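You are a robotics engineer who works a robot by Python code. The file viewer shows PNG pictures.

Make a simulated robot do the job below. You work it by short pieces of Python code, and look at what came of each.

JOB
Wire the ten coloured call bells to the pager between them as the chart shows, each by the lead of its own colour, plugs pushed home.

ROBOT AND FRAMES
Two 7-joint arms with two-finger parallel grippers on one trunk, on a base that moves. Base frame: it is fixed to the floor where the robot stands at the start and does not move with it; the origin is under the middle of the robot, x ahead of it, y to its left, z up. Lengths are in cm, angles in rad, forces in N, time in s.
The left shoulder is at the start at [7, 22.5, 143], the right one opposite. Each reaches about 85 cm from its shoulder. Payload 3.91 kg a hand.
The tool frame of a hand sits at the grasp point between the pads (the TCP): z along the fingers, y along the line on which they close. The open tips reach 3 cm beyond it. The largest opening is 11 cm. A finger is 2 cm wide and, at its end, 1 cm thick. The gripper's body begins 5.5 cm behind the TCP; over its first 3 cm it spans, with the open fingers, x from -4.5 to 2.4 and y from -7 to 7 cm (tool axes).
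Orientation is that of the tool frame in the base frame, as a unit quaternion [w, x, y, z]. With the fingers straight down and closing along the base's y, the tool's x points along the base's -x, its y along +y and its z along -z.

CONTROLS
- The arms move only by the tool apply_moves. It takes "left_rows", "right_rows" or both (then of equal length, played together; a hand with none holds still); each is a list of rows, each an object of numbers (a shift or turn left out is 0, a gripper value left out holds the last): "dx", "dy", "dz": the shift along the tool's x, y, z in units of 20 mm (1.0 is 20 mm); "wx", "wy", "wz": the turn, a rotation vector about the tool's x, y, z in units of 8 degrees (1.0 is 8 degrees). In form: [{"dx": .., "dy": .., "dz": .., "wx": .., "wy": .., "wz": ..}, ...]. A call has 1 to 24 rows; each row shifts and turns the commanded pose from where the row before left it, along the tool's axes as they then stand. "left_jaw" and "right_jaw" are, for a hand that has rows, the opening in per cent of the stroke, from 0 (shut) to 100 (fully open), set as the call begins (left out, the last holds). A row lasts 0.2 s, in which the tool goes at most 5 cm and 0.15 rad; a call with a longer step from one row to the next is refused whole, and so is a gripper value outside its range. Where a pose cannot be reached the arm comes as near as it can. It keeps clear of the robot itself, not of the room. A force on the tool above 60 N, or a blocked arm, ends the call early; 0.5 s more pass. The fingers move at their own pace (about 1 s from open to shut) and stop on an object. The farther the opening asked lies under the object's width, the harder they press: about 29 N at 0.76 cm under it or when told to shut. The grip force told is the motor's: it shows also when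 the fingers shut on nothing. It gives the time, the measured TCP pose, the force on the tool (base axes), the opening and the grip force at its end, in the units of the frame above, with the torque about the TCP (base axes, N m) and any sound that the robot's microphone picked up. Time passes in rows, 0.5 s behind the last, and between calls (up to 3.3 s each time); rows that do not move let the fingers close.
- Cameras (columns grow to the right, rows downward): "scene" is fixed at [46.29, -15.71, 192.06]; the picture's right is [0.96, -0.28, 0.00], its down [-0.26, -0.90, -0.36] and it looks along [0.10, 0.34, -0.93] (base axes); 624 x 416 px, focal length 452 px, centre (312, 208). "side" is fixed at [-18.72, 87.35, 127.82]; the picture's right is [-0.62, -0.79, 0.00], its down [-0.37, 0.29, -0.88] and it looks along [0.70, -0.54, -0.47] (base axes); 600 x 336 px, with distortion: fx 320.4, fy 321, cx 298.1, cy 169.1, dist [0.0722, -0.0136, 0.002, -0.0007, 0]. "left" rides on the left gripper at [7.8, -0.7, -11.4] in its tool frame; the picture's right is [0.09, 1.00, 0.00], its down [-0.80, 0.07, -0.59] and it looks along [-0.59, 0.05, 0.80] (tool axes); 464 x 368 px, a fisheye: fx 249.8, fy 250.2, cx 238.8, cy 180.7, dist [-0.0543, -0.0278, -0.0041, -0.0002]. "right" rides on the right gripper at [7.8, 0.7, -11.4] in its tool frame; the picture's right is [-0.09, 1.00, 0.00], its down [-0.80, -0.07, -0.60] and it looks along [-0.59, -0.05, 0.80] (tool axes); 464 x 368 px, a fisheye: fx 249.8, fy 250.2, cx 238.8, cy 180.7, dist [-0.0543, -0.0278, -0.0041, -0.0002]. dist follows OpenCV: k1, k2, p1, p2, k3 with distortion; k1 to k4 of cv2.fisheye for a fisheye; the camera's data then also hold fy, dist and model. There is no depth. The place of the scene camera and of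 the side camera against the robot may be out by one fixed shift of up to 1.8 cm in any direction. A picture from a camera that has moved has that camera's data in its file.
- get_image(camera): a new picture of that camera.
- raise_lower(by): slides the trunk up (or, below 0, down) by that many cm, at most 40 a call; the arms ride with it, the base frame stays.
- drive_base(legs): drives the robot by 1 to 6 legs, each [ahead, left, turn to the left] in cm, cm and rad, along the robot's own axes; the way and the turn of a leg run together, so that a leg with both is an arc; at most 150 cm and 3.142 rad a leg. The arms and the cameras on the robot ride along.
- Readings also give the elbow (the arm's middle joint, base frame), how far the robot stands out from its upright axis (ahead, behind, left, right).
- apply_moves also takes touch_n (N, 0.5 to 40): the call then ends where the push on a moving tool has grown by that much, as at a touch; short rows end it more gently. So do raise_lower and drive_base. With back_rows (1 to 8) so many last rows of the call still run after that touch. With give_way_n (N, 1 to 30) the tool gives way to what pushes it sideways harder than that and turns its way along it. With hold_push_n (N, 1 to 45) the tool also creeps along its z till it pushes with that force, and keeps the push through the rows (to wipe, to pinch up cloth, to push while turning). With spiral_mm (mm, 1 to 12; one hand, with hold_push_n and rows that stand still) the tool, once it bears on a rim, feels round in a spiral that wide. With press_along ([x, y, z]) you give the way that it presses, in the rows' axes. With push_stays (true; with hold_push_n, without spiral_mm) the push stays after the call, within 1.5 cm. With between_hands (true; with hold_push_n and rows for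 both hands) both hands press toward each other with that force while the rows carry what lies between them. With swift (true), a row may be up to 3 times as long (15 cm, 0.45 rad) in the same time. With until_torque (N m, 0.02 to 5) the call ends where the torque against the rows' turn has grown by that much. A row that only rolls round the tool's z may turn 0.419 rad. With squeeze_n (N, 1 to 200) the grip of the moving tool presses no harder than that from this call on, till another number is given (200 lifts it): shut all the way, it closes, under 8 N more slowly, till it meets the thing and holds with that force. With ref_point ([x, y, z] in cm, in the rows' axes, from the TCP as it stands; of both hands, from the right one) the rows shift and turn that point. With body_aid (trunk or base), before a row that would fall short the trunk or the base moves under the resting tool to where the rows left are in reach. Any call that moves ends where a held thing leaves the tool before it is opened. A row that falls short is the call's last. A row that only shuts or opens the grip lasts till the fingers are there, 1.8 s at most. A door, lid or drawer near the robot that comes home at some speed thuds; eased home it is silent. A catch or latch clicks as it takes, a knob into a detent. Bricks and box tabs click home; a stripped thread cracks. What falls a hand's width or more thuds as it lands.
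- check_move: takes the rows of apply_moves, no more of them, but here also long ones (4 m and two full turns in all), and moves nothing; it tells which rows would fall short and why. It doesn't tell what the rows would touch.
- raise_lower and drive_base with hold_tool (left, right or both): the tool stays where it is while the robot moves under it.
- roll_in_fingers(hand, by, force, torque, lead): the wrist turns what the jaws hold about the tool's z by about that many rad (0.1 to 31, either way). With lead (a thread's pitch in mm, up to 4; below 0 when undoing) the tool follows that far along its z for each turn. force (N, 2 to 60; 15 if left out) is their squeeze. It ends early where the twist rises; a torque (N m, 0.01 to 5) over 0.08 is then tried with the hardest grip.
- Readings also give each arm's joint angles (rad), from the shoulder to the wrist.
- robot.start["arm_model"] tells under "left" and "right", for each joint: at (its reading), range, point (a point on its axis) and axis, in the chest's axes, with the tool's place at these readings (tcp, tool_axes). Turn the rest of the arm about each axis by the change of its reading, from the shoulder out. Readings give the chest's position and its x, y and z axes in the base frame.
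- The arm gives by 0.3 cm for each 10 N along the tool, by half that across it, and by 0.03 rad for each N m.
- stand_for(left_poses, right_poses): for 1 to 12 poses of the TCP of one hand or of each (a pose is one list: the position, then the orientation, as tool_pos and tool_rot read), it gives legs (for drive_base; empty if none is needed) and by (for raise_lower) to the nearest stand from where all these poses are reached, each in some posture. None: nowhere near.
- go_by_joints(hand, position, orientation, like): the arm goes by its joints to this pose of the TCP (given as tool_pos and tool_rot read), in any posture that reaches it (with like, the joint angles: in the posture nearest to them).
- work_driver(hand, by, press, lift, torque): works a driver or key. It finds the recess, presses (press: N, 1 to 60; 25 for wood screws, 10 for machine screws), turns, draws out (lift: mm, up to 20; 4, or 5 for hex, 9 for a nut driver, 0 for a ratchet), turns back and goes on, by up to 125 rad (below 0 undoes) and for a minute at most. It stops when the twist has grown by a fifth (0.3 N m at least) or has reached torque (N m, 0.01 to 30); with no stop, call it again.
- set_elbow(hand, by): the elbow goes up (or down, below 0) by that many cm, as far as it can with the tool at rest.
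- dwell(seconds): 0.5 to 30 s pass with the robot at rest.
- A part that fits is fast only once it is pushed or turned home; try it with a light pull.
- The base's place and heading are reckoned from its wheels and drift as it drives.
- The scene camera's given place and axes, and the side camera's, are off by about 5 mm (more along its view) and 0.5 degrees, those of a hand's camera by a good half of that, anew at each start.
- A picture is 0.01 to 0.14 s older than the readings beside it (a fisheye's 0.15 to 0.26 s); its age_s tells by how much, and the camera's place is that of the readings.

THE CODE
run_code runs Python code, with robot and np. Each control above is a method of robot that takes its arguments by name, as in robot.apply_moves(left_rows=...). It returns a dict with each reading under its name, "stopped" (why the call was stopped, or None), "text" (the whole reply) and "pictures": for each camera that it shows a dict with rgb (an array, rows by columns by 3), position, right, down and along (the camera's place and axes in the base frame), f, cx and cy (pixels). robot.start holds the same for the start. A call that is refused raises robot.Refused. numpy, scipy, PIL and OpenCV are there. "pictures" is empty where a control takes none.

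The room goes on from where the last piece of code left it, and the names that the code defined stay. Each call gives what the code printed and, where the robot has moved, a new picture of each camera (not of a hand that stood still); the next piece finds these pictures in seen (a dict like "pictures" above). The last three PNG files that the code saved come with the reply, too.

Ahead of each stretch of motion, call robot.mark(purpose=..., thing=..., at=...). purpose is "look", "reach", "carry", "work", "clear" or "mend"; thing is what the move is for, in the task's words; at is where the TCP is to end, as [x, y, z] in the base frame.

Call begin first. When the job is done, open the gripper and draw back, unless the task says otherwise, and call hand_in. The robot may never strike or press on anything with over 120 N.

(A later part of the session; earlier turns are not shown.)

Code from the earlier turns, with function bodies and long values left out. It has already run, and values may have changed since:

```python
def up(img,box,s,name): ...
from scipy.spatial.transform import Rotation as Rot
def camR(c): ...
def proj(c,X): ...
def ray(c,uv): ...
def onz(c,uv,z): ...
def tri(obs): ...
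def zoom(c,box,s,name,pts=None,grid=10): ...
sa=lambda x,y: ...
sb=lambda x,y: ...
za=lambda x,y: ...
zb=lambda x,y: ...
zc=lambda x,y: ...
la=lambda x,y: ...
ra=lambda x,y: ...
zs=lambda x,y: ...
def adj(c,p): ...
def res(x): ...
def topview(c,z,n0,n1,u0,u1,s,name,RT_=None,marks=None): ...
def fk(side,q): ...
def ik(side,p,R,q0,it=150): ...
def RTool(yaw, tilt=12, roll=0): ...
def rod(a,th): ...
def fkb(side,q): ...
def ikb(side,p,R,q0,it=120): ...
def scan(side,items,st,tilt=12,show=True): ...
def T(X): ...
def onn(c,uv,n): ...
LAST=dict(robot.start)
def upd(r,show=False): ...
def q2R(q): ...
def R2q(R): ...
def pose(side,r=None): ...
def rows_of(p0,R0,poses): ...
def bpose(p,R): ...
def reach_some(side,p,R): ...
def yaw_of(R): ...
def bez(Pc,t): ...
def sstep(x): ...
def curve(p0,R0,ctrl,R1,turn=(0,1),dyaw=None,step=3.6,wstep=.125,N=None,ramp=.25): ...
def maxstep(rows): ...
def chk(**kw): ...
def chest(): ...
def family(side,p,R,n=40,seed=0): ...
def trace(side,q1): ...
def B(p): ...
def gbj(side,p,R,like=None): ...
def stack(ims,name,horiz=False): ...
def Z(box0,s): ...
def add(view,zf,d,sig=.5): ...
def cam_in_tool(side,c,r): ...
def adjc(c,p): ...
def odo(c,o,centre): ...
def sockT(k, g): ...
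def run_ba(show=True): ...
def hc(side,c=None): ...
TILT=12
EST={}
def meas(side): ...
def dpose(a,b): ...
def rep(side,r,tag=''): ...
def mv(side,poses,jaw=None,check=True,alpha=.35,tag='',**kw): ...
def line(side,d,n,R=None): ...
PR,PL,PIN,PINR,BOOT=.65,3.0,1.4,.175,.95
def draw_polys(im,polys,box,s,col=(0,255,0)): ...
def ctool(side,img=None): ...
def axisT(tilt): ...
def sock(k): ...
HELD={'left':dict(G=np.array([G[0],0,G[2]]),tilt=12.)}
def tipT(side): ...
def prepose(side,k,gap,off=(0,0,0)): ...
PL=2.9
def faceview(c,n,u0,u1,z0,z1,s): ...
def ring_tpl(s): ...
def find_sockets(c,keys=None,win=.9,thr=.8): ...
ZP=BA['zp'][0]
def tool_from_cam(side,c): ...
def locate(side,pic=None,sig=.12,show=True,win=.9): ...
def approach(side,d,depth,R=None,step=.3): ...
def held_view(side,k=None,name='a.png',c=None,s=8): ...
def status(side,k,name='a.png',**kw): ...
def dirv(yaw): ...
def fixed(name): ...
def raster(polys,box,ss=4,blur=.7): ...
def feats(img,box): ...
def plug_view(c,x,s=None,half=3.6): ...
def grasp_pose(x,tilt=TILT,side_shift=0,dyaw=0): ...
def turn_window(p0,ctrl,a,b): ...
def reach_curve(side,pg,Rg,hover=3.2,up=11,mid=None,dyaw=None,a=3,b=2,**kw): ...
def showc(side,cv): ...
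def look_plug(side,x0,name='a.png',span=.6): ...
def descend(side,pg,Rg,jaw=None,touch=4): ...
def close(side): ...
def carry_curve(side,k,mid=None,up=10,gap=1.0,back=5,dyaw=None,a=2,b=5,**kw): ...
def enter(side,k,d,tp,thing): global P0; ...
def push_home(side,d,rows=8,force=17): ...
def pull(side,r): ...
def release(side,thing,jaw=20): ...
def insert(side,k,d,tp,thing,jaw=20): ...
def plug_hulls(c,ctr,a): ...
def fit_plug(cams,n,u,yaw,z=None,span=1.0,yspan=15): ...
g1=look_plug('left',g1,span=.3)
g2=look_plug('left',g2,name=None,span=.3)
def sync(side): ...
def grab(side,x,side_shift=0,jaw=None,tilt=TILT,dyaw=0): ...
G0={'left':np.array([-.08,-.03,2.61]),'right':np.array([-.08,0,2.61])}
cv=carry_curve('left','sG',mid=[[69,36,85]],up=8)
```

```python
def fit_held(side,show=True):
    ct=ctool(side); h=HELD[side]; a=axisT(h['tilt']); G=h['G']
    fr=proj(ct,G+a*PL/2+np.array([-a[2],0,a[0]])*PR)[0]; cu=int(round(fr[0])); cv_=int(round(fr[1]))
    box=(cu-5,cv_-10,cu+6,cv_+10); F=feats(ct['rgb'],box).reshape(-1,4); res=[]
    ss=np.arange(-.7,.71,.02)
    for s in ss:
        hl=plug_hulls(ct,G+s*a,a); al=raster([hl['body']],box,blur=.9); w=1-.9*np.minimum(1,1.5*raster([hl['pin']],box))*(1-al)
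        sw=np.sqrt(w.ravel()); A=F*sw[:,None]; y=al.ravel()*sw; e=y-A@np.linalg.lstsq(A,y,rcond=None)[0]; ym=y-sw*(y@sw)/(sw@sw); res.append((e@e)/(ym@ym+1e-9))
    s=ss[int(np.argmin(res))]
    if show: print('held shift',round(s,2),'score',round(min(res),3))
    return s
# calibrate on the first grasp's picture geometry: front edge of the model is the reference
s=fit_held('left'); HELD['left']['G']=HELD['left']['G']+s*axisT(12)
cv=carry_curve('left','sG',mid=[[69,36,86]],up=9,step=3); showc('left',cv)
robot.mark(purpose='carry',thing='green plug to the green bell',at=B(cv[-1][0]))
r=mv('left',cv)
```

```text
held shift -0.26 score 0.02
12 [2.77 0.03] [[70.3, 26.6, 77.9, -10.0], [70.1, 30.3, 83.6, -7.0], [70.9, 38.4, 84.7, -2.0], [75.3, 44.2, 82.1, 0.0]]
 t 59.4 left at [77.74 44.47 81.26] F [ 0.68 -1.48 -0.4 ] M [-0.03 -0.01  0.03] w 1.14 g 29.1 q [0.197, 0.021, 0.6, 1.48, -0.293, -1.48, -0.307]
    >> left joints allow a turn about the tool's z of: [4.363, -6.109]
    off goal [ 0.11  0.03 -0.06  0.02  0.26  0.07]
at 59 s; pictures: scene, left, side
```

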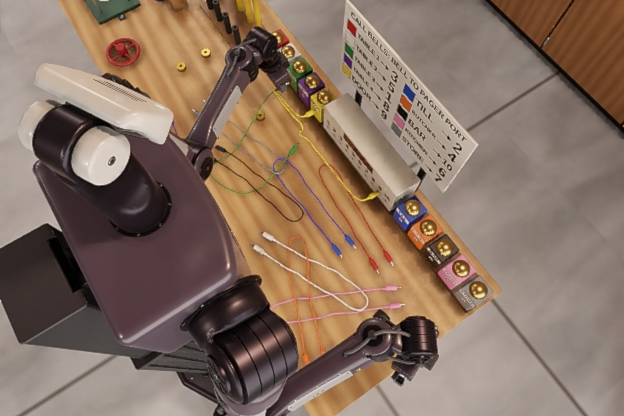

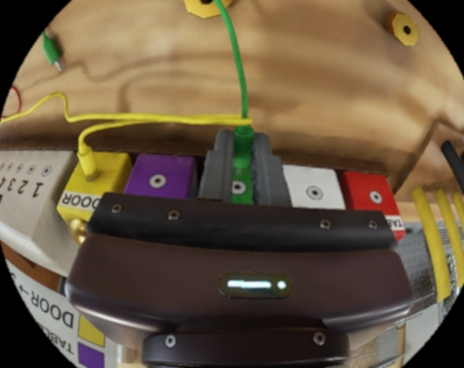

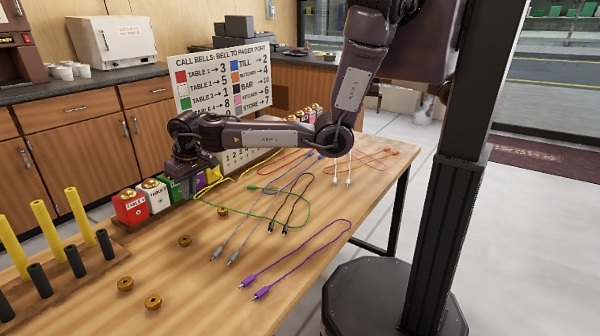

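```python
d,tp=status('left','sG')
```

```text
sockets ['sRed', 'sW', 'sG', 'sU', 'p1', 'p2', 'p3'] max px 0.21 fit-reading [-0.16  0.07 -0.04 -0.04  0.03  0.04] fit-EST [-0.19 -0.03 -0.26 -0.24  0.27  0.01]
socket-tip [1.17 0.03 0.3 ] pin dir [ 1.    0.   -0.01]
at 59 s; pictures: a.png
```

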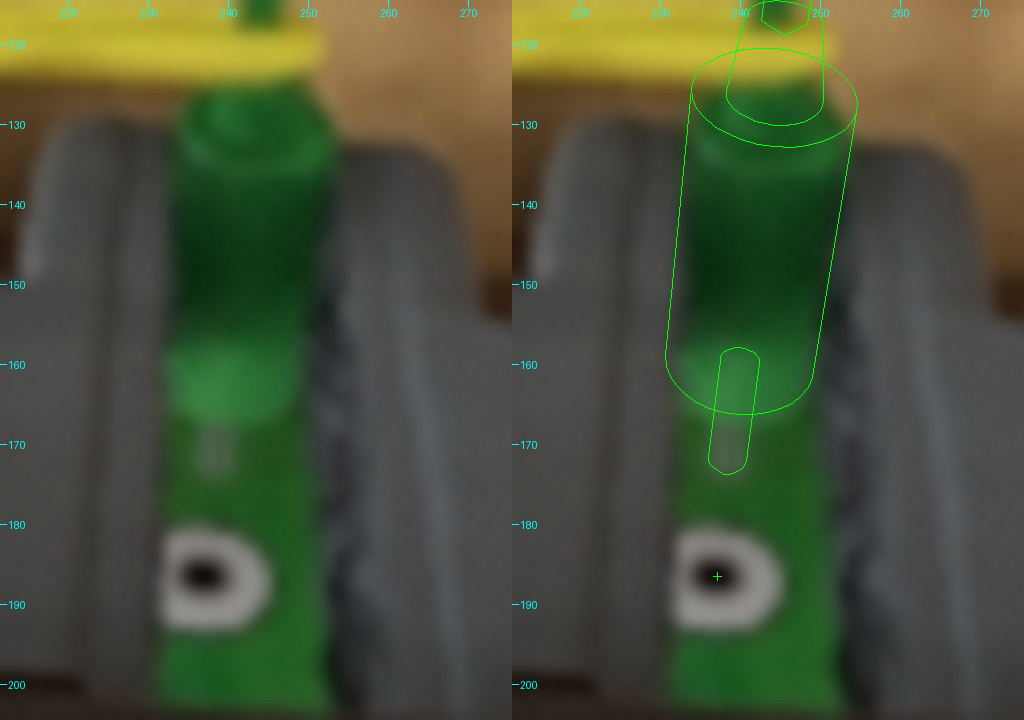

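```python
HELD['left']['G']=HELD['left']['G']+.1*axisT(12)
d,tp=status('left','sG',name=None)
print(insert('left','sG',d,tp,'green plug in the green bell'))
```

```text
sockets ['sRed', 'sW', 'sG', 'sU', 'p1', 'p2', 'p3'] max px 0.21 fit-reading [-0.16  0.07 -0.04 -0.04  0.03  0.04] fit-EST [-0.19 -0.03 -0.26 -0.24  0.27  0.01]
socket-tip [1.07 0.03 0.3 ] pin dir [ 1.    0.   -0.01]
STOPPED: stopped in row 6 (left hand): the force on the tool changed by as much as was asked; the commanded pose now lies on the row's line, as far along as the tool got
enter t 61.4 left at [79.35 44.48 81.52] F [-2.63  0.32  0.2 ] M [0.01 0.09 0.05] w 1.14 g 28.7 q [0.239, 0.049, 0.571, 1.424, -0.278, -1.478, -0.295]
    >> left joints allow a turn about the tool's z of: [4.363, -6.109]
    >> stopped in row 6 (left hand): the force on the tool changed by as much as was asked; the commanded pose now lies on the row's line, as far along as the tool got
    off goal [-0.29 -0.01 -0.09 -0.18  0.32 -0.09]
    depth 0.61
push t 63.2 left at [79.88 44.47 81.49] F [-16.98  -0.55   3.3 ] M [-0.02  0.26  0.01] w 1.14 g 28.7 q [0.264, 0.068, 0.55, 1.382, -0.267, -1.48, -0.288]
    >> left joints allow a turn about the tool's z of: [4.363, -6.109]
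    >> heard: snap
    off goal [ 0.53 -0.   -0.03 -0.02  0.7   0.11]
    depth 1.15
pull t 64.7 left at [79.93 44.36 81.47] F [ 5.36  1.01 -0.7 ] M [-0.01 -0.07  0.04] w 1.14 g 28.9 q [0.243, 0.052, 0.565, 1.419, -0.276, -1.466, -0.291]
    >> left joints allow a turn about the tool's z of: [4.363, -6.109]
    off goal [ 0.88 -0.11 -0.02  0.27 -1.21  0.05]
    pull 0.83 [ 1.05  0.2  -1.13] moved 0.05
open t 67.7 left at [80.02 44.43 81.55] F [ 0.02  0.73 -0.3 ] M [-0.02  0.04 -0.03] w 2.14 g 0.0 q [0.253, 0.054, 0.567, 1.407, -0.274, -1.471, -0.291]
    >> left joints allow a turn about the tool's z of: [4.363, -6.109]
    off goal [ 0.08  0.07  0.08 -0.44  0.2   0.05]
True
at 68 s; pictures: scene, left, side
```

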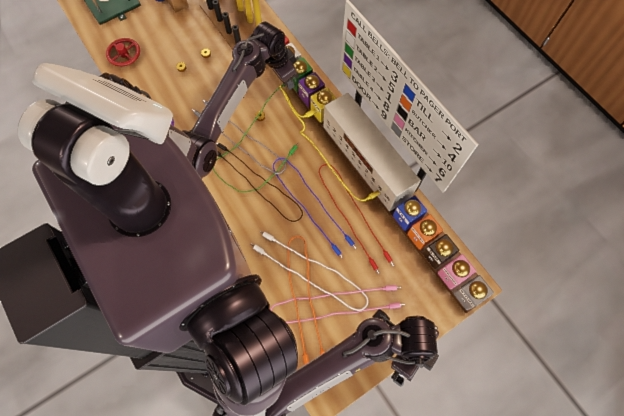

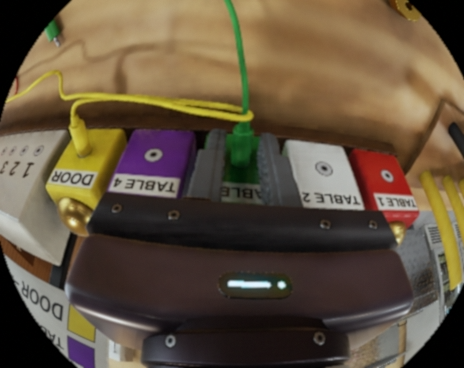

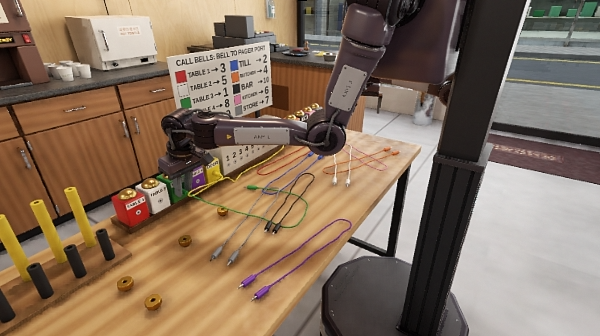

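```python
def survey(name='a.png',n0=34,n1=86,u0=-36,u1=64,s=14):
    cs=[fixed('scene'),fixed('side')]
    stack([topview(cs[0],ZP-.3,n0,n1,u0,u1,s,None),topview(cs[1],ZP-.3,n0,n1,u0,u1,s,None)],name); return cs
cs=survey()
g2,s2=fit_plug(cs,71.2,26,20,span=1.5,yspan=25); print(g2,s2)
```

```text
[70.78 26.78 23.24] 0.08
at 68 s; pictures: a.png
```

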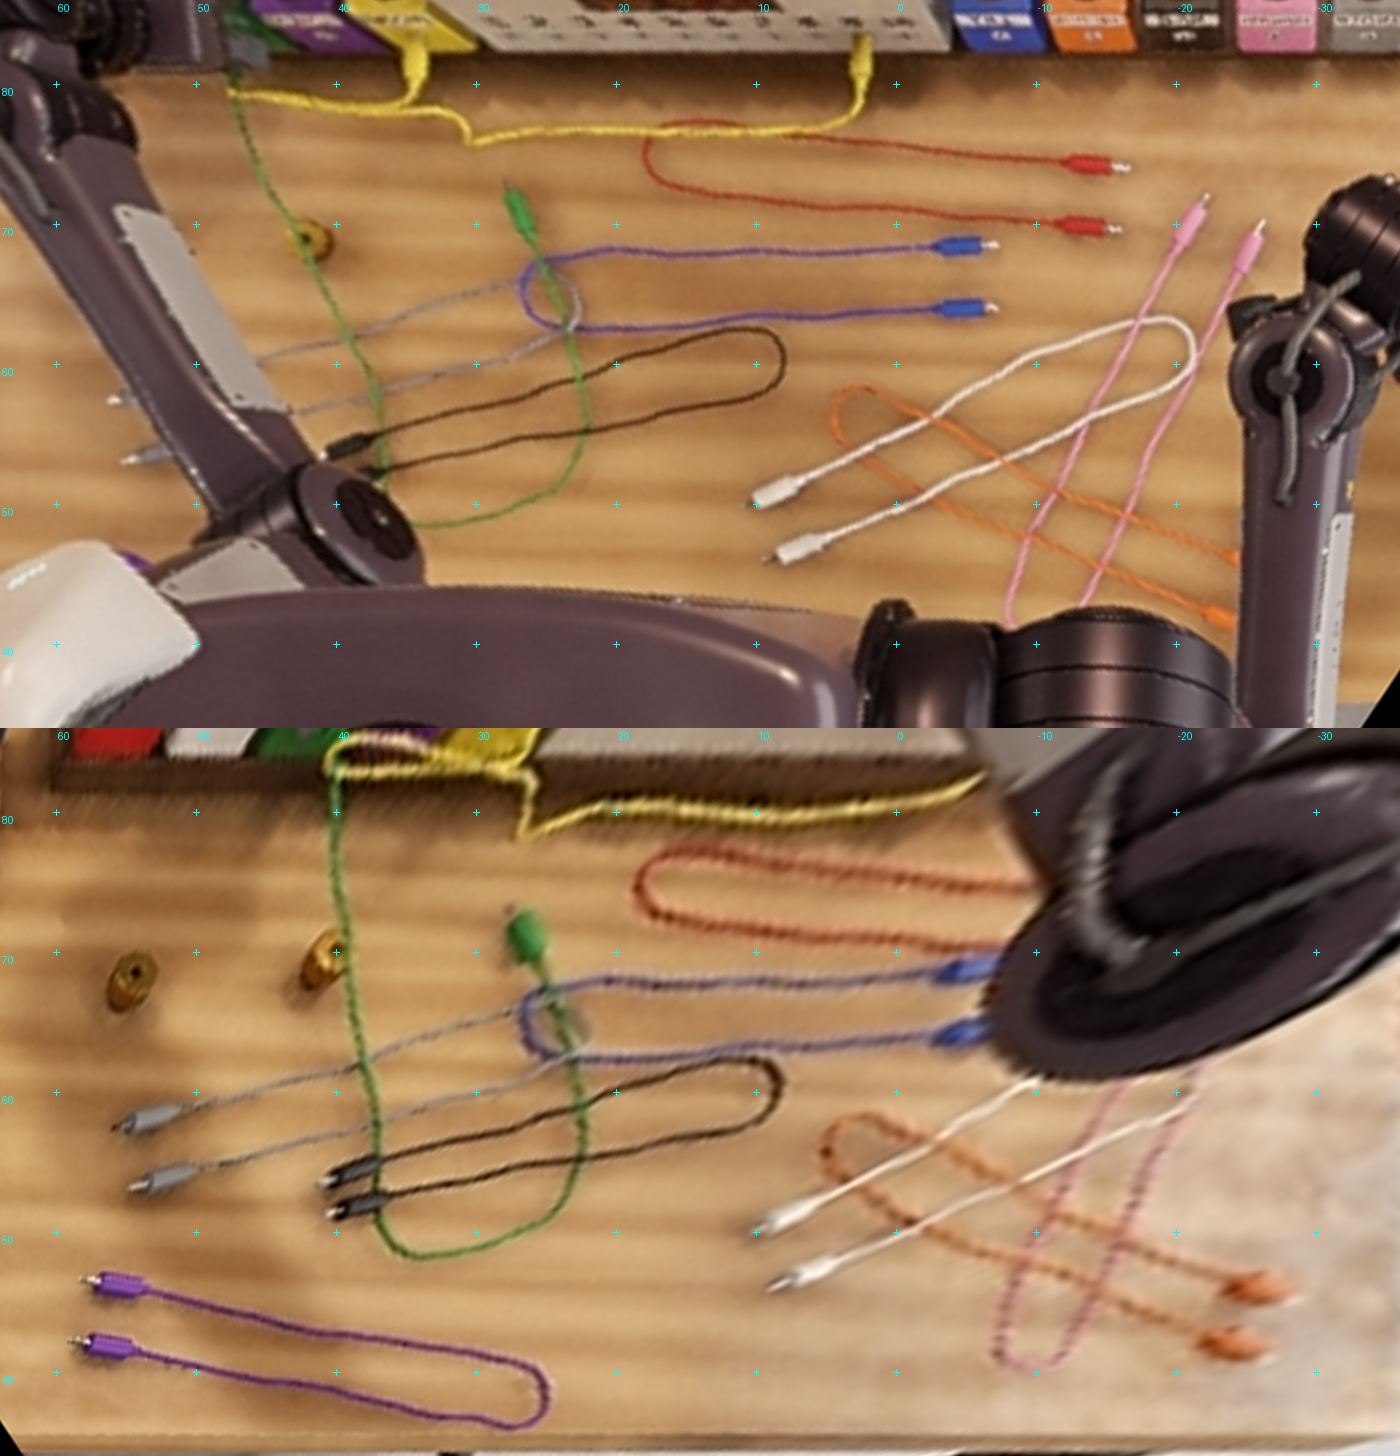

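```python
pg,Rg=grasp_pose(g2)
p,R=EST['left']; ctrl=[p+[0,0,6],p+[-4,-3,8],pg+[0,3,9],pg+[0,0,3.2]]
cv=curve(p,R,ctrl,Rg,turn=(.2,.9),step=3); showc('left',cv)
robot.mark(purpose='reach',thing='green lead, second plug',at=B(pg))
r=mv('left',cv)
```

```text
12 [2.7  0.07] [[80.0, 44.4, 82.3, 0.0], [77.2, 41.1, 87.0, 2.0], [73.1, 34.3, 86.1, 14.0], [70.5, 28.0, 82.3, 23.0]]
 t 70.5 left at [69.59 26.5  80.34] F [ 0.29 -0.09 -0.7 ] M [-0.01  0.01 -0.03] w 2.14 g 0.0 q [-0.248, 0.113, -0.056, 1.897, 0.04, -1.457, 0.454]
    >> left joints allow a turn about the tool's z of: [5.411, -2.793]
    off goal [-0.62 -0.03 -0.01  0.28  0.12 -0.1 ]
at 70 s; pictures: scene, left, side
```

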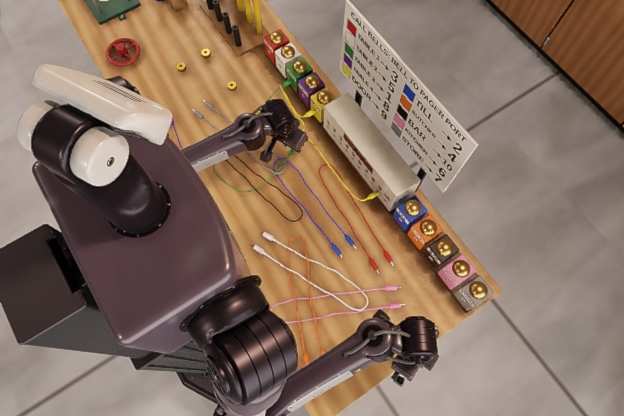

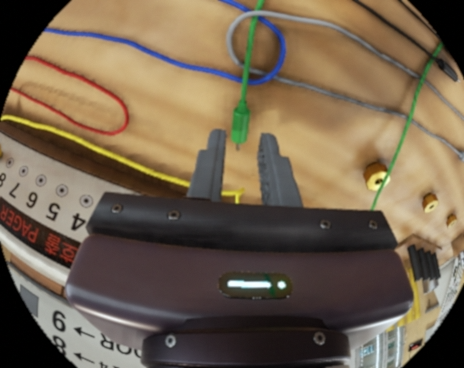

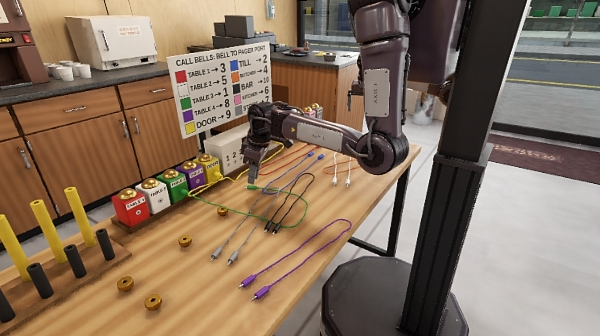

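```python
g2=look_plug('left',g2,span=.3)
KEEP={'g2':seen['left']}
topview(hc('left'),ZP-.4,52,74,10,42,42,'b.png')
```

```text
plug [70.75 26.85 23.02] 0.09 change [-0.03  0.07 -0.22] cam-EST [ 0.09  0.04 -0.07 -0.14 -0.01 -0.06]
at 70 s; pictures: a.png, b.png
```

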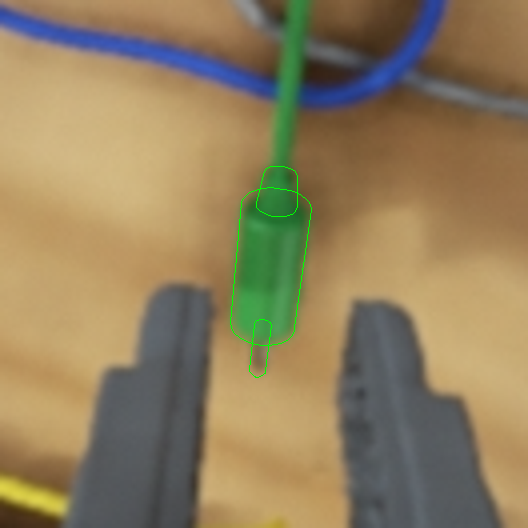

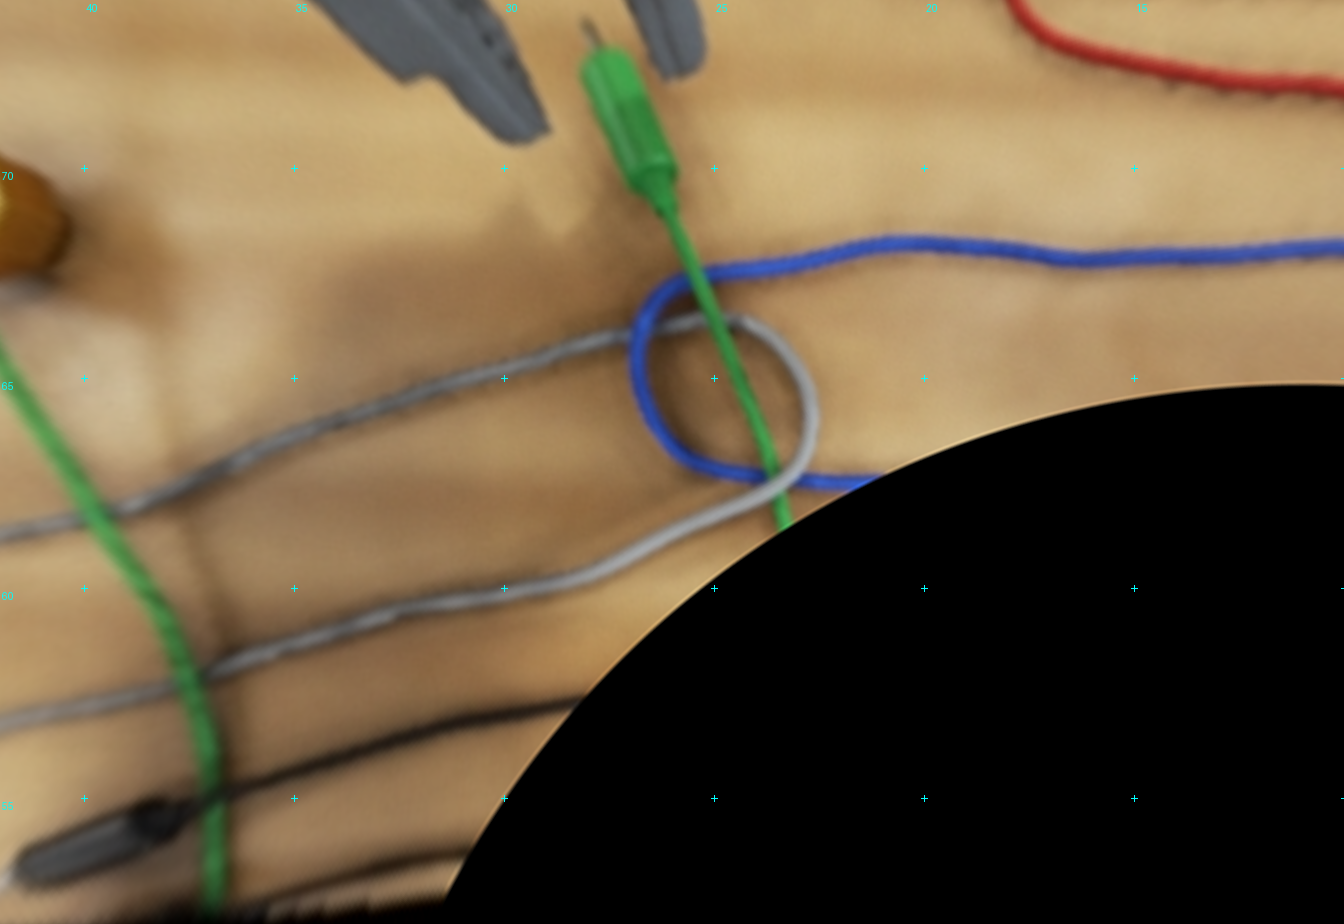

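```python
print(grab('left',g2+np.r_[.1*dirv(g2[2])[:2],0]))
```

```text
down t 72.2 left at [70.35 26.69 77.18] F [0.35 0.1  0.9 ] M [-0.02  0.01  0.  ] w 2.14 g 0.1 q [-0.223, 0.108, -0.061, 1.787, 0.042, -1.374, 0.454]
    >> left joints allow a turn about the tool's z of: [5.411, -1.92]
    off goal [0.08 0.05 0.03 0.28 0.12 0.12]
close t 73.0 left at [70.36 26.71 77.13] F [0.63 0.32 0.5 ] M [-0.01 -0.01 -0.01] w 1.16 g 28.5 q [-0.222, 0.108, -0.059, 1.785, 0.04, -1.372, 0.452]
    >> left joints allow a turn about the tool's z of: [5.411, -1.92]
    off goal [ 0.06  0.05 -0.03  0.18  0.19  0.08]
True
at 73 s; pictures: scene, left, side
```

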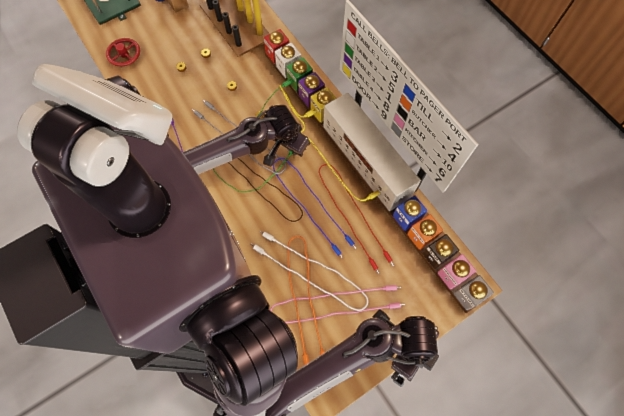

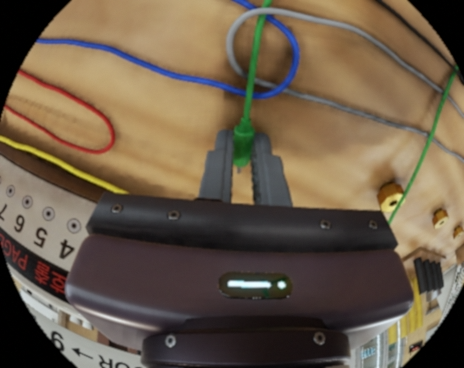

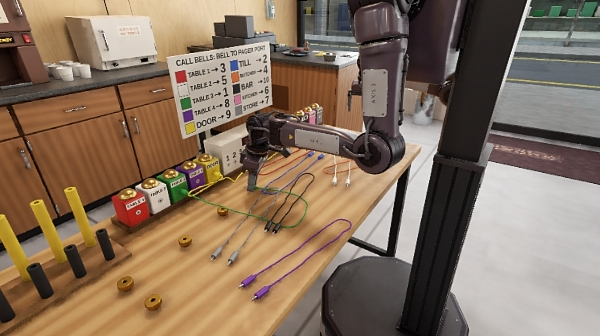

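```python
def set_held(side):
    s=fit_held(side)+.08; HELD[side]['G']=HELD[side]['G']+s*axisT(HELD[side]['tilt'])
assert 1.0<LAST['left_width']<1.35
set_held('left')
p,R=EST['left']; pp,Rp=prepose('left','p1',1.0)
cv=curve(p,R,[p+[0,0,5.5],pp+[-4,0,1.3],pp],Rp,turn=(.1,.8),step=2); showc('left',cv)
robot.mark(purpose='carry',thing='green plug to pager port 1',at=B(pp))
r=mv('left',cv)
```

```text
held shift -0.32 score 0.015
8 [1.68 0.1 ] [[70.3, 26.7, 77.8, 23.0], [72.4, 26.0, 81.8, 10.0], [77.0, 25.3, 81.5, 0.0]]
 t 75.0 left at [77.67 25.4  81.3 ] F [0.63 0.01 0.2 ] M [-0.02 -0.03 -0.03] w 1.16 g 29.0 q [0.007, 0.0, 0.068, 1.681, -0.199, -1.468, 0.133]
    >> left joints allow a turn about the tool's z of: [4.887, -2.618]
    off goal [ 0.06  0.07 -0.02 -0.31 -0.39  0.05]
at 75 s; pictures: scene, left, side
```

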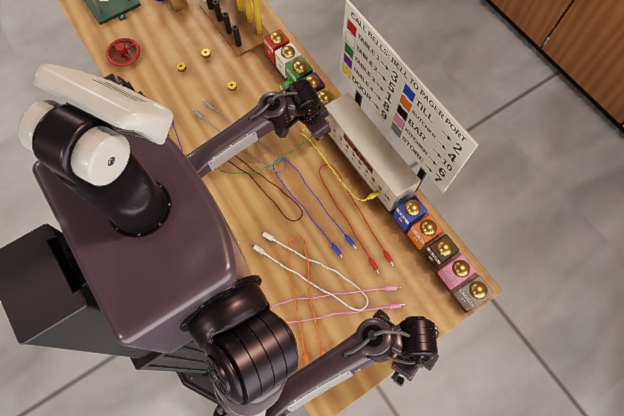

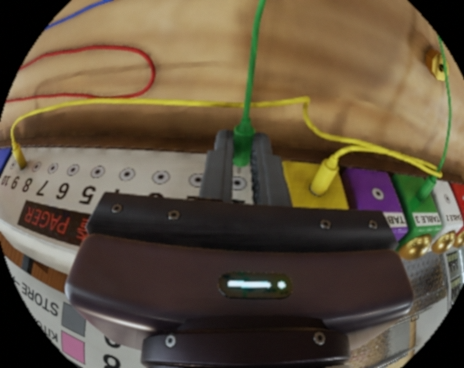

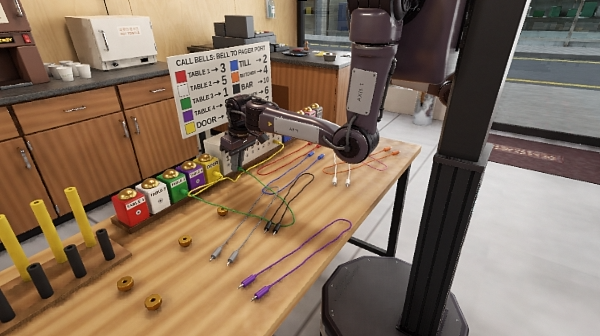

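```python
d,tp=status('left','p1')
```

```text
sockets ['sW', 'sU', 'p1', 'p2', 'p3', 'p4', 'p5', 'p6', 'p7', 'p8'] max px 0.46 fit-reading [-0.    0.07 -0.07 -0.    0.01  0.02] fit-EST [ 0.07  0.02 -0.13 -0.19 -0.21 -0.08]
socket-tip [ 0.89 -0.02  0.11] pin dir [ 1.   -0.    0.01]
at 75 s; pictures: a.png
```

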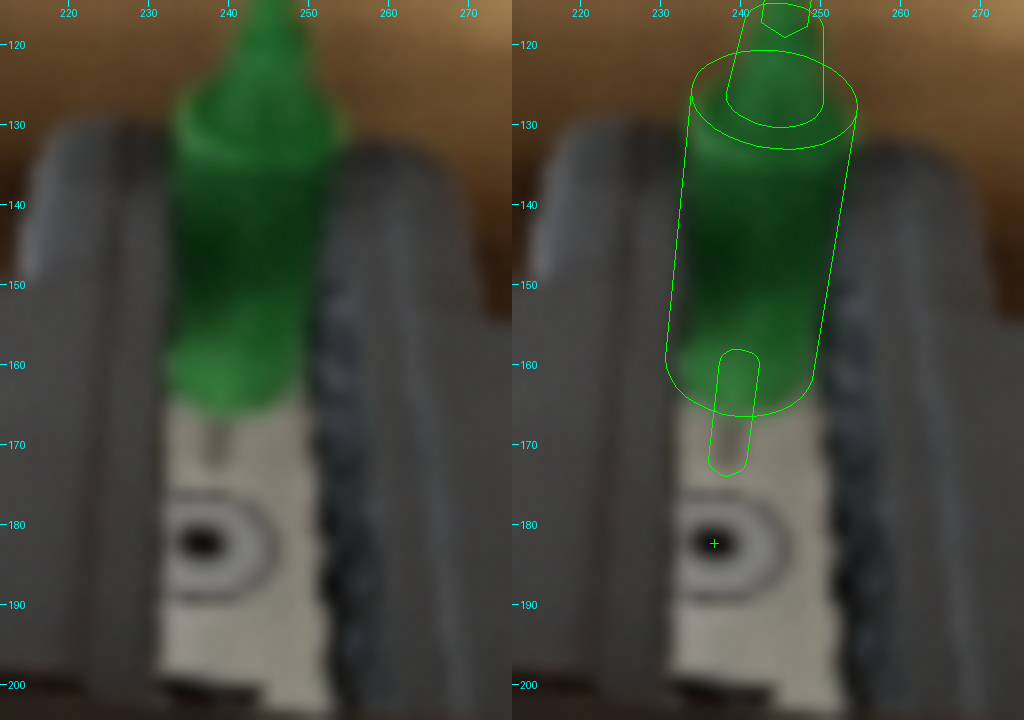

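```python
print(insert('left','p1',d,tp,'green plug in pager port 1'))
```

```text
enter t 76.5 left at [79.38 25.41 81.61] F [-4.48 -0.56  2.8 ] M [0.01 0.06 0.  ] w 1.16 g 29.0 q [0.066, 0.005, 0.061, 1.62, -0.192, -1.471, 0.134]
    >> left joints allow a turn about the tool's z of: [4.887, -2.618]
    off goal [-0.05  0.08  0.18 -0.06 -0.04  0.05]
    depth 0.85
push t 78.3 left at [79.97 25.41 81.57] F [-13.68   1.86   5.4 ] M [0.03 0.12 0.06] w 1.16 g 29.2 q [0.098, 0.009, 0.058, 1.581, -0.188, -1.477, 0.134]
    >> left joints allow a turn about the tool's z of: [4.887, -2.443]
    >> heard: snap
    off goal [ 0.56  0.05  0.08  0.03  0.32 -0.09]
    depth 1.44
pull t 79.2 left at [79.94 25.41 81.54] F [0.29 2.22 0.6 ] M [ 0.02 -0.05  0.04] w 1.16 g 28.4 q [0.08, 0.009, 0.058, 1.604, -0.19, -1.464, 0.134]
    >> left joints allow a turn about the tool's z of: [4.887, -2.443]
    off goal [ 0.66 -0.   -0.03 -0.08 -0.46  0.12]
    pull 0.7 [-0.15  1.61  0.94] moved -0.03
CHECK SEAT
False
at 79 s; pictures: scene, left, side
```

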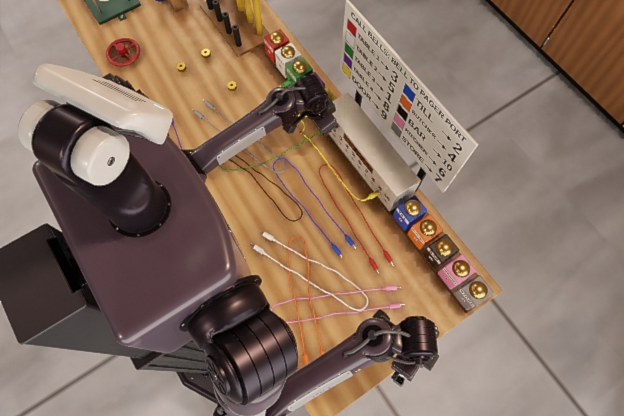

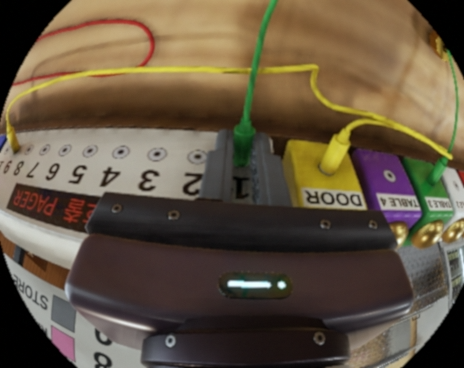

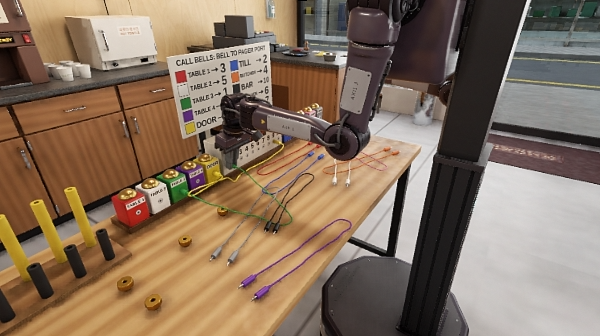

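```python
def pull_more(side,b=.16):
    p1=meas(side)[0].copy(); p,R=EST[side]
    r=mv(side,[(p+[-b,0,0],R)]*3,check=False,tag='pull+'); f=T(r[side+'_mean force']); mvd=meas(side)[0][0]-p1[0]
    print('    pull+',f,round(mvd,2)); EST[side]=meas(side); return max(f[0],T(r[side+'_contact_force'])[0]-.7),mvd
def pull(side,r):
    F=-T(r.get(side+'_mean force',r[side+'_contact_force']))[0]; F=max(F,-T(r[side+'_contact_force'])[0]); b=(F+3.2)/(22. if F>15.5 else 20.5)
    p1=meas(side)[0].copy(); p,R=EST[side]
    r=mv(side,line(side,[-b,0,0],2)+[(p+[-b,0,0],R)]*2,check=False,tag='pull'); f=T(r[side+'_mean force']); mvd=meas(side)[0][0]-p1[0]
    print('    pull',round(b,2),f,'moved',round(mvd,2)); EST[side]=meas(side); f=max(f[0],T(r[side+'_contact_force'])[0]-.7)
    if f<.8 and mvd>-.2:
        f,m2=pull_more(side); mvd+=m2
    return f,mvd
def rep(side,r,tag=''):
    m=meas(side)
    print(tag,'t',r['time_s'],'at',m[0],'F',T(r[side+'_contact_force']).round(1),'w',r[side+'_width'],'g',r[side+'_gripper_force'],('q %s'%r[side+'_joint angles']) if tag=='' else '')
    known=('time_s','left_','right_','trunk travel','robot x','stands out','chest ','left joints allow','right joints allow','stopped in row')
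    for l in r['text'].split('\n'):
        if l and not l.startswith(known): print('    >>',l)
f,m=pull_more('left')
if f>.8 and m>-.2: release('left','green plug in pager port 1')
```

```text
pull+ t 79.9 at [79.91 25.41 81.53] F [4.5 1.9 0.3] w 1.16 g 29.0 
    off goal [ 0.14 -0.   -0.01 -0.05 -0.34 -0.01]
    pull+ [4.22 2.28 0.51] -0.02
open t 81.5 at [79.92 25.4  81.56] F [-0.6  0.2  0.1] w 2.16 g 0.2 
    off goal [ 0.01 -0.    0.03  0.11 -0.02  0.01]
at 82 s; pictures: scene, left, side
```

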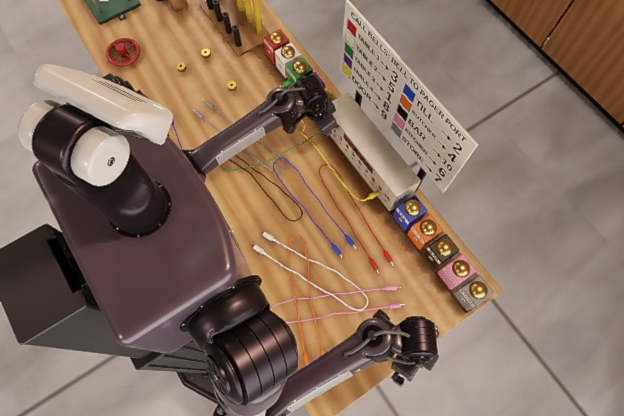

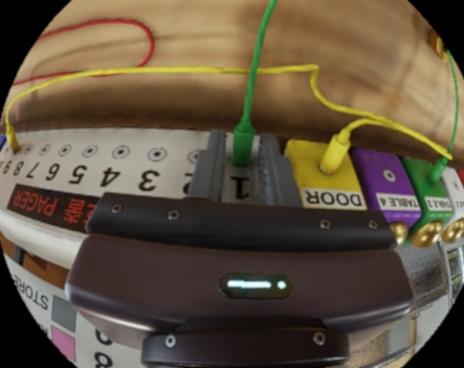

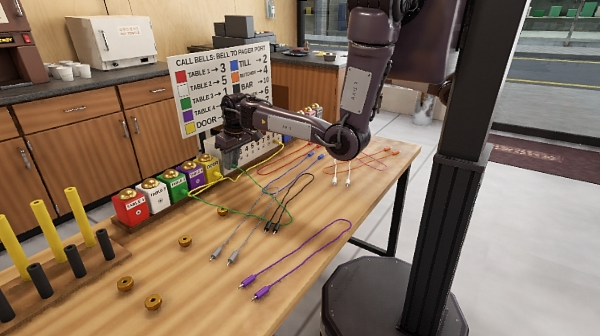

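```python
cs=survey()
r1,s1=fit_plug(cs[:1],74.2,-13.8,-93); r2,s2=fit_plug(cs[:1],69.9,-13.4,-93); print(r1,s1,r2,s2)
for x in(r1,r2):
    pg,Rg=grasp_pose(x); cv=reach_curve('left',pg,Rg,mid=[[68,5,88]],step=4.2); cv+=[(pg,Rg)]; showc('left',cv); chk(left_rows=rows_of(*EST['left'],cv))
```

```text
[ 74.15 -13.82 -95.52] 0.05 [ 69.77 -13.45 -95.67] 0.04
21 [3.23 0.11] [[79.8, 25.4, 82.4, 0.0], [77.6, 22.5, 88.0, -8.0], [74.9, 14.3, 89.5, -27.0], [73.5, 6.8, 89.4, -47.0], [72.9, -0.7, 88.6, -67.0], [73.4, -9.1, 86.3, -86.0], [74.2, -13.2, 81.2, -96.0]]
check: every row is in reach
21 [3.24 0.11] [[79.8, 25.4, 82.4, 0.0], [77.6, 22.6, 88.0, -8.0], [74.3, 14.4, 89.5, -27.0], [72.2, 7.1, 89.4, -47.0], [70.7, -0.3, 88.6, -67.0], [69.8, -8.7, 86.4, -86.0], [69.8, -12.8, 81.2, -96.0]]
check: every row is in reach
at 82 s; pictures: scene, side, a.png
```

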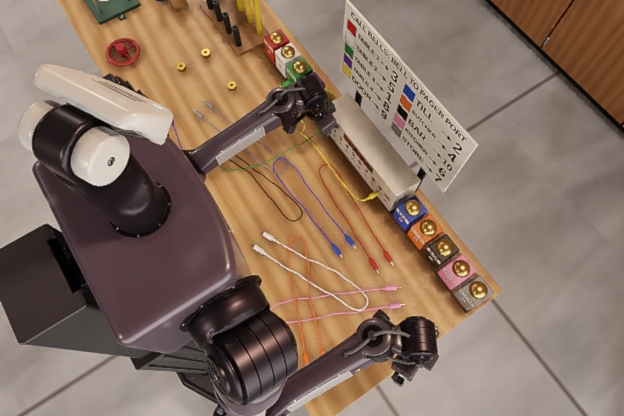

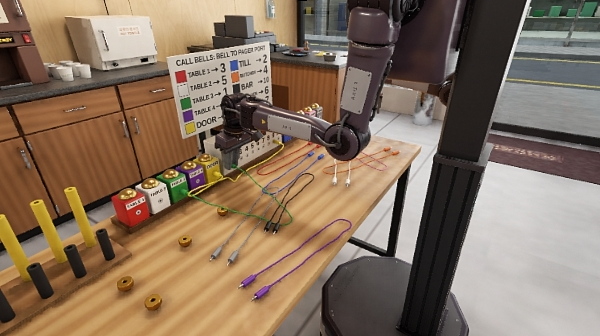

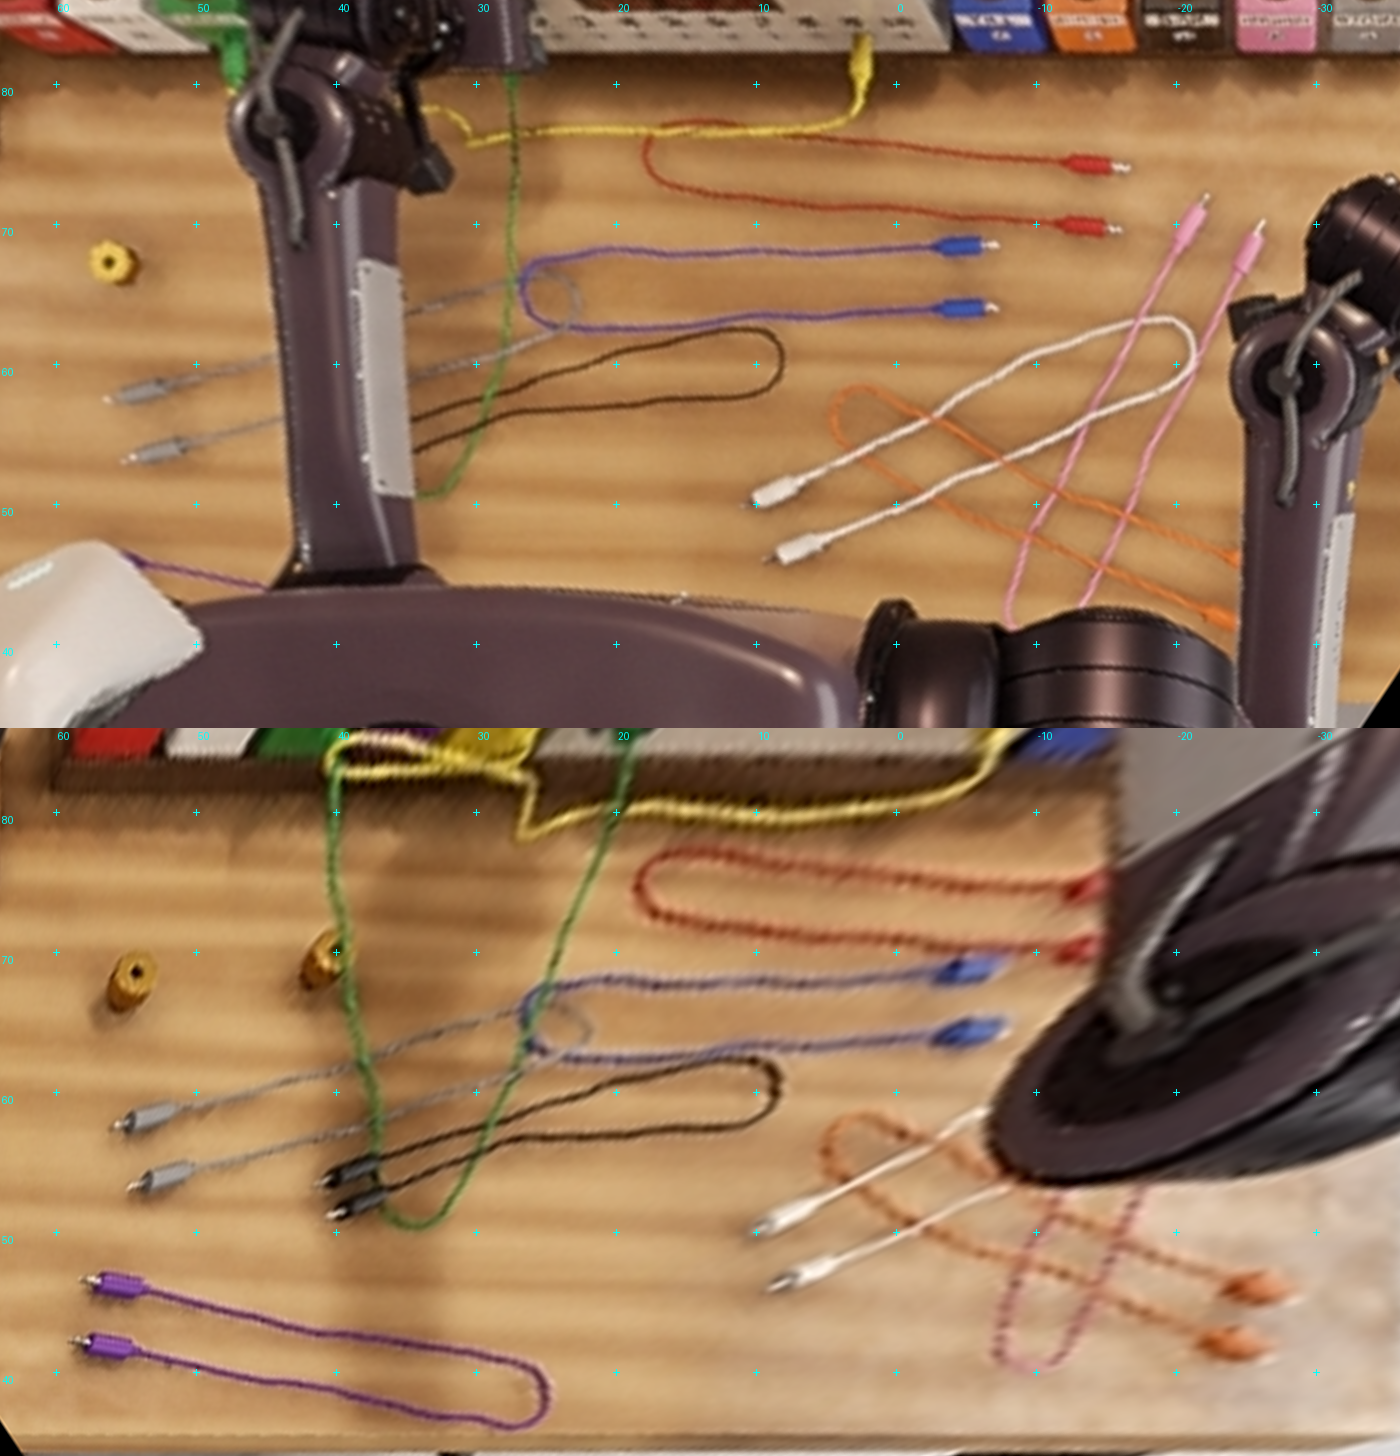

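```python
pg,Rg=grasp_pose(r1,side_shift=-.1); cv=reach_curve('left',pg,Rg,mid=[[68,5,88]],step=4.2)
robot.mark(purpose='reach',thing='red lead, first plug',at=B(pg))
r=mv('left',cv)
```

```text
t 89.3 at [ 73.82 -13.22  80.27] F [-0.8 -0.2 -0.7] w 2.16 g 0.1 q [1.134, -0.206, -1.698, 0.827, -1.086, -0.152, 0.881]
    off goal [-0.28 -0.02 -0.08  0.3   0.66 -0.05]
at 89 s; pictures: scene, left, side
```

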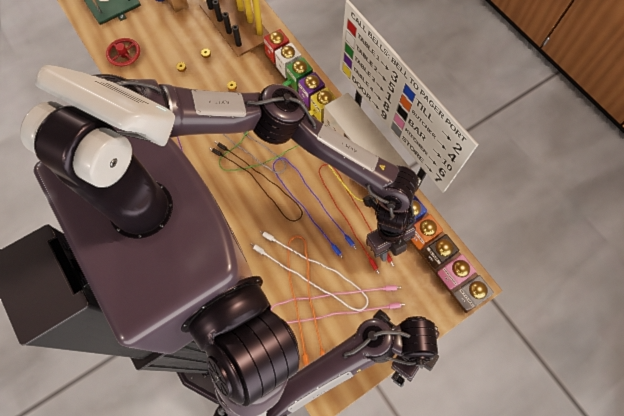

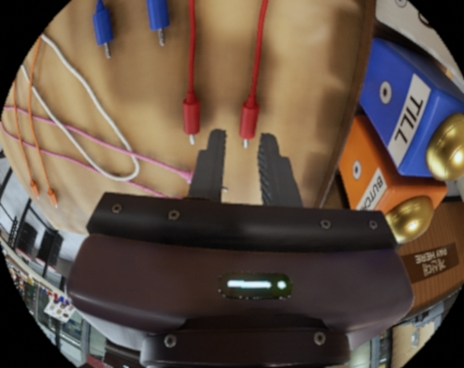

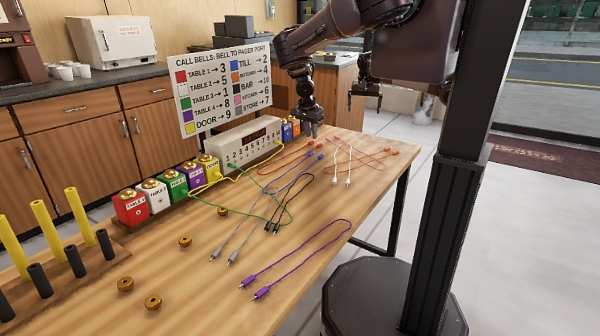

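```python
r1=look_plug('left',r1,span=.4)
```

```text
plug [ 74.15 -13.67 -95.4 ] 0.08 change [0.01 0.15 0.12] cam-EST [-0.18  0.05 -0.22  0.02  0.37  0.02]
at 89 s; pictures: a.png
```

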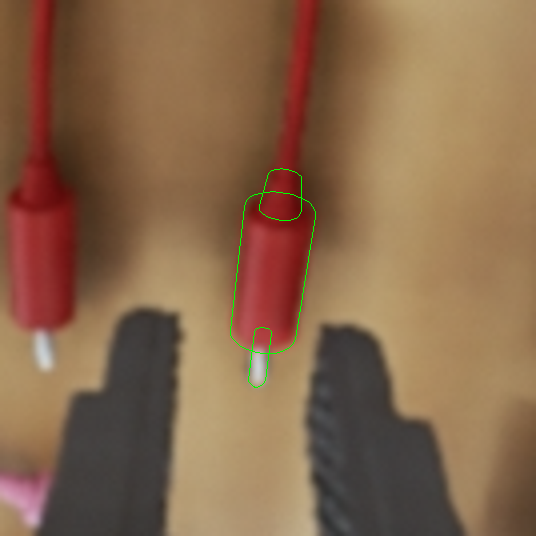

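```python
def back(x,b=.12): return x-np.r_[b*dirv(x[2])[:2],0]
print(grab('left',back(r1),side_shift=-.05))
```

```text
down t 91.1 at [ 74.13 -13.05  77.16] F [ 0.6  0.2 -0.5] w 2.16 g 0.1 
    off goal [-0.05 -0.13  0.01 -0.28  0.28 -0.12]
close t 91.9 at [ 74.06 -13.05  77.18] F [-0.2  0.8  0. ] w 1.15 g 29.0 
    off goal [-0.1  -0.08  0.03 -0.22  0.01 -0.22]
True
at 92 s; pictures: scene, left, side
```

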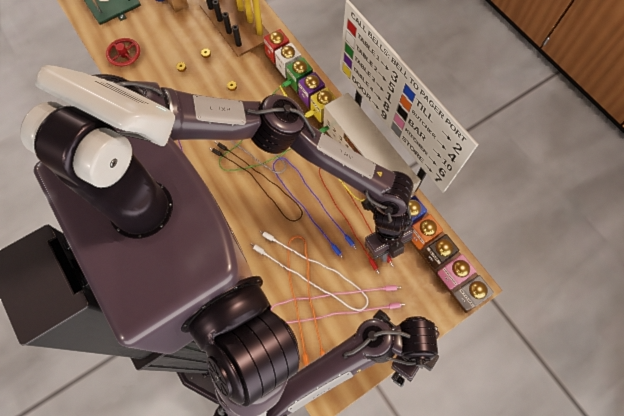

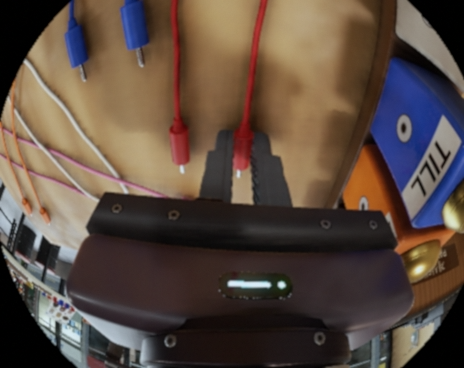

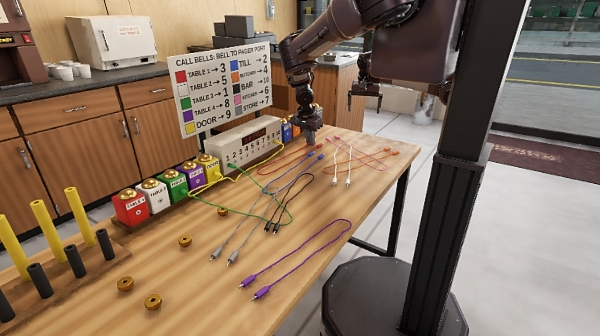

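```python
assert 1.0<LAST['left_width']<1.35
set_held('left')
cv=carry_curve('left','p3',mid=[[70,-2,88],[69,12,87]],up=10,back=6); showc('left',cv)
robot.mark(purpose='carry',thing='red plug to pager port 3',at=B(cv[-1][0]))
r=mv('left',cv)
```

```text
held shift 0.06 score 0.027
21 [2.92 0.11] [[74.1, -13.0, 77.9, -96.0], [73.4, -10.7, 82.8, -87.0], [71.9, -4.5, 85.7, -67.0], [70.9, 1.6, 86.4, -48.0], [70.4, 7.7, 86.2, -28.0], [71.0, 14.6, 84.9, -9.0], [75.3, 19.2, 81.8, 0.0]]
 t 97.2 at [77.25 19.29 81.39] F [-0.5 -0.2 -0.2] w 1.15 g 29.2 q [0.993, 0.716, -1.447, 1.574, -1.112, -0.564, 2.25]
    off goal [ 0.02 -0.04  0.07 -0.09  0.05 -0.29]
at 97 s; pictures: scene, left, side
```

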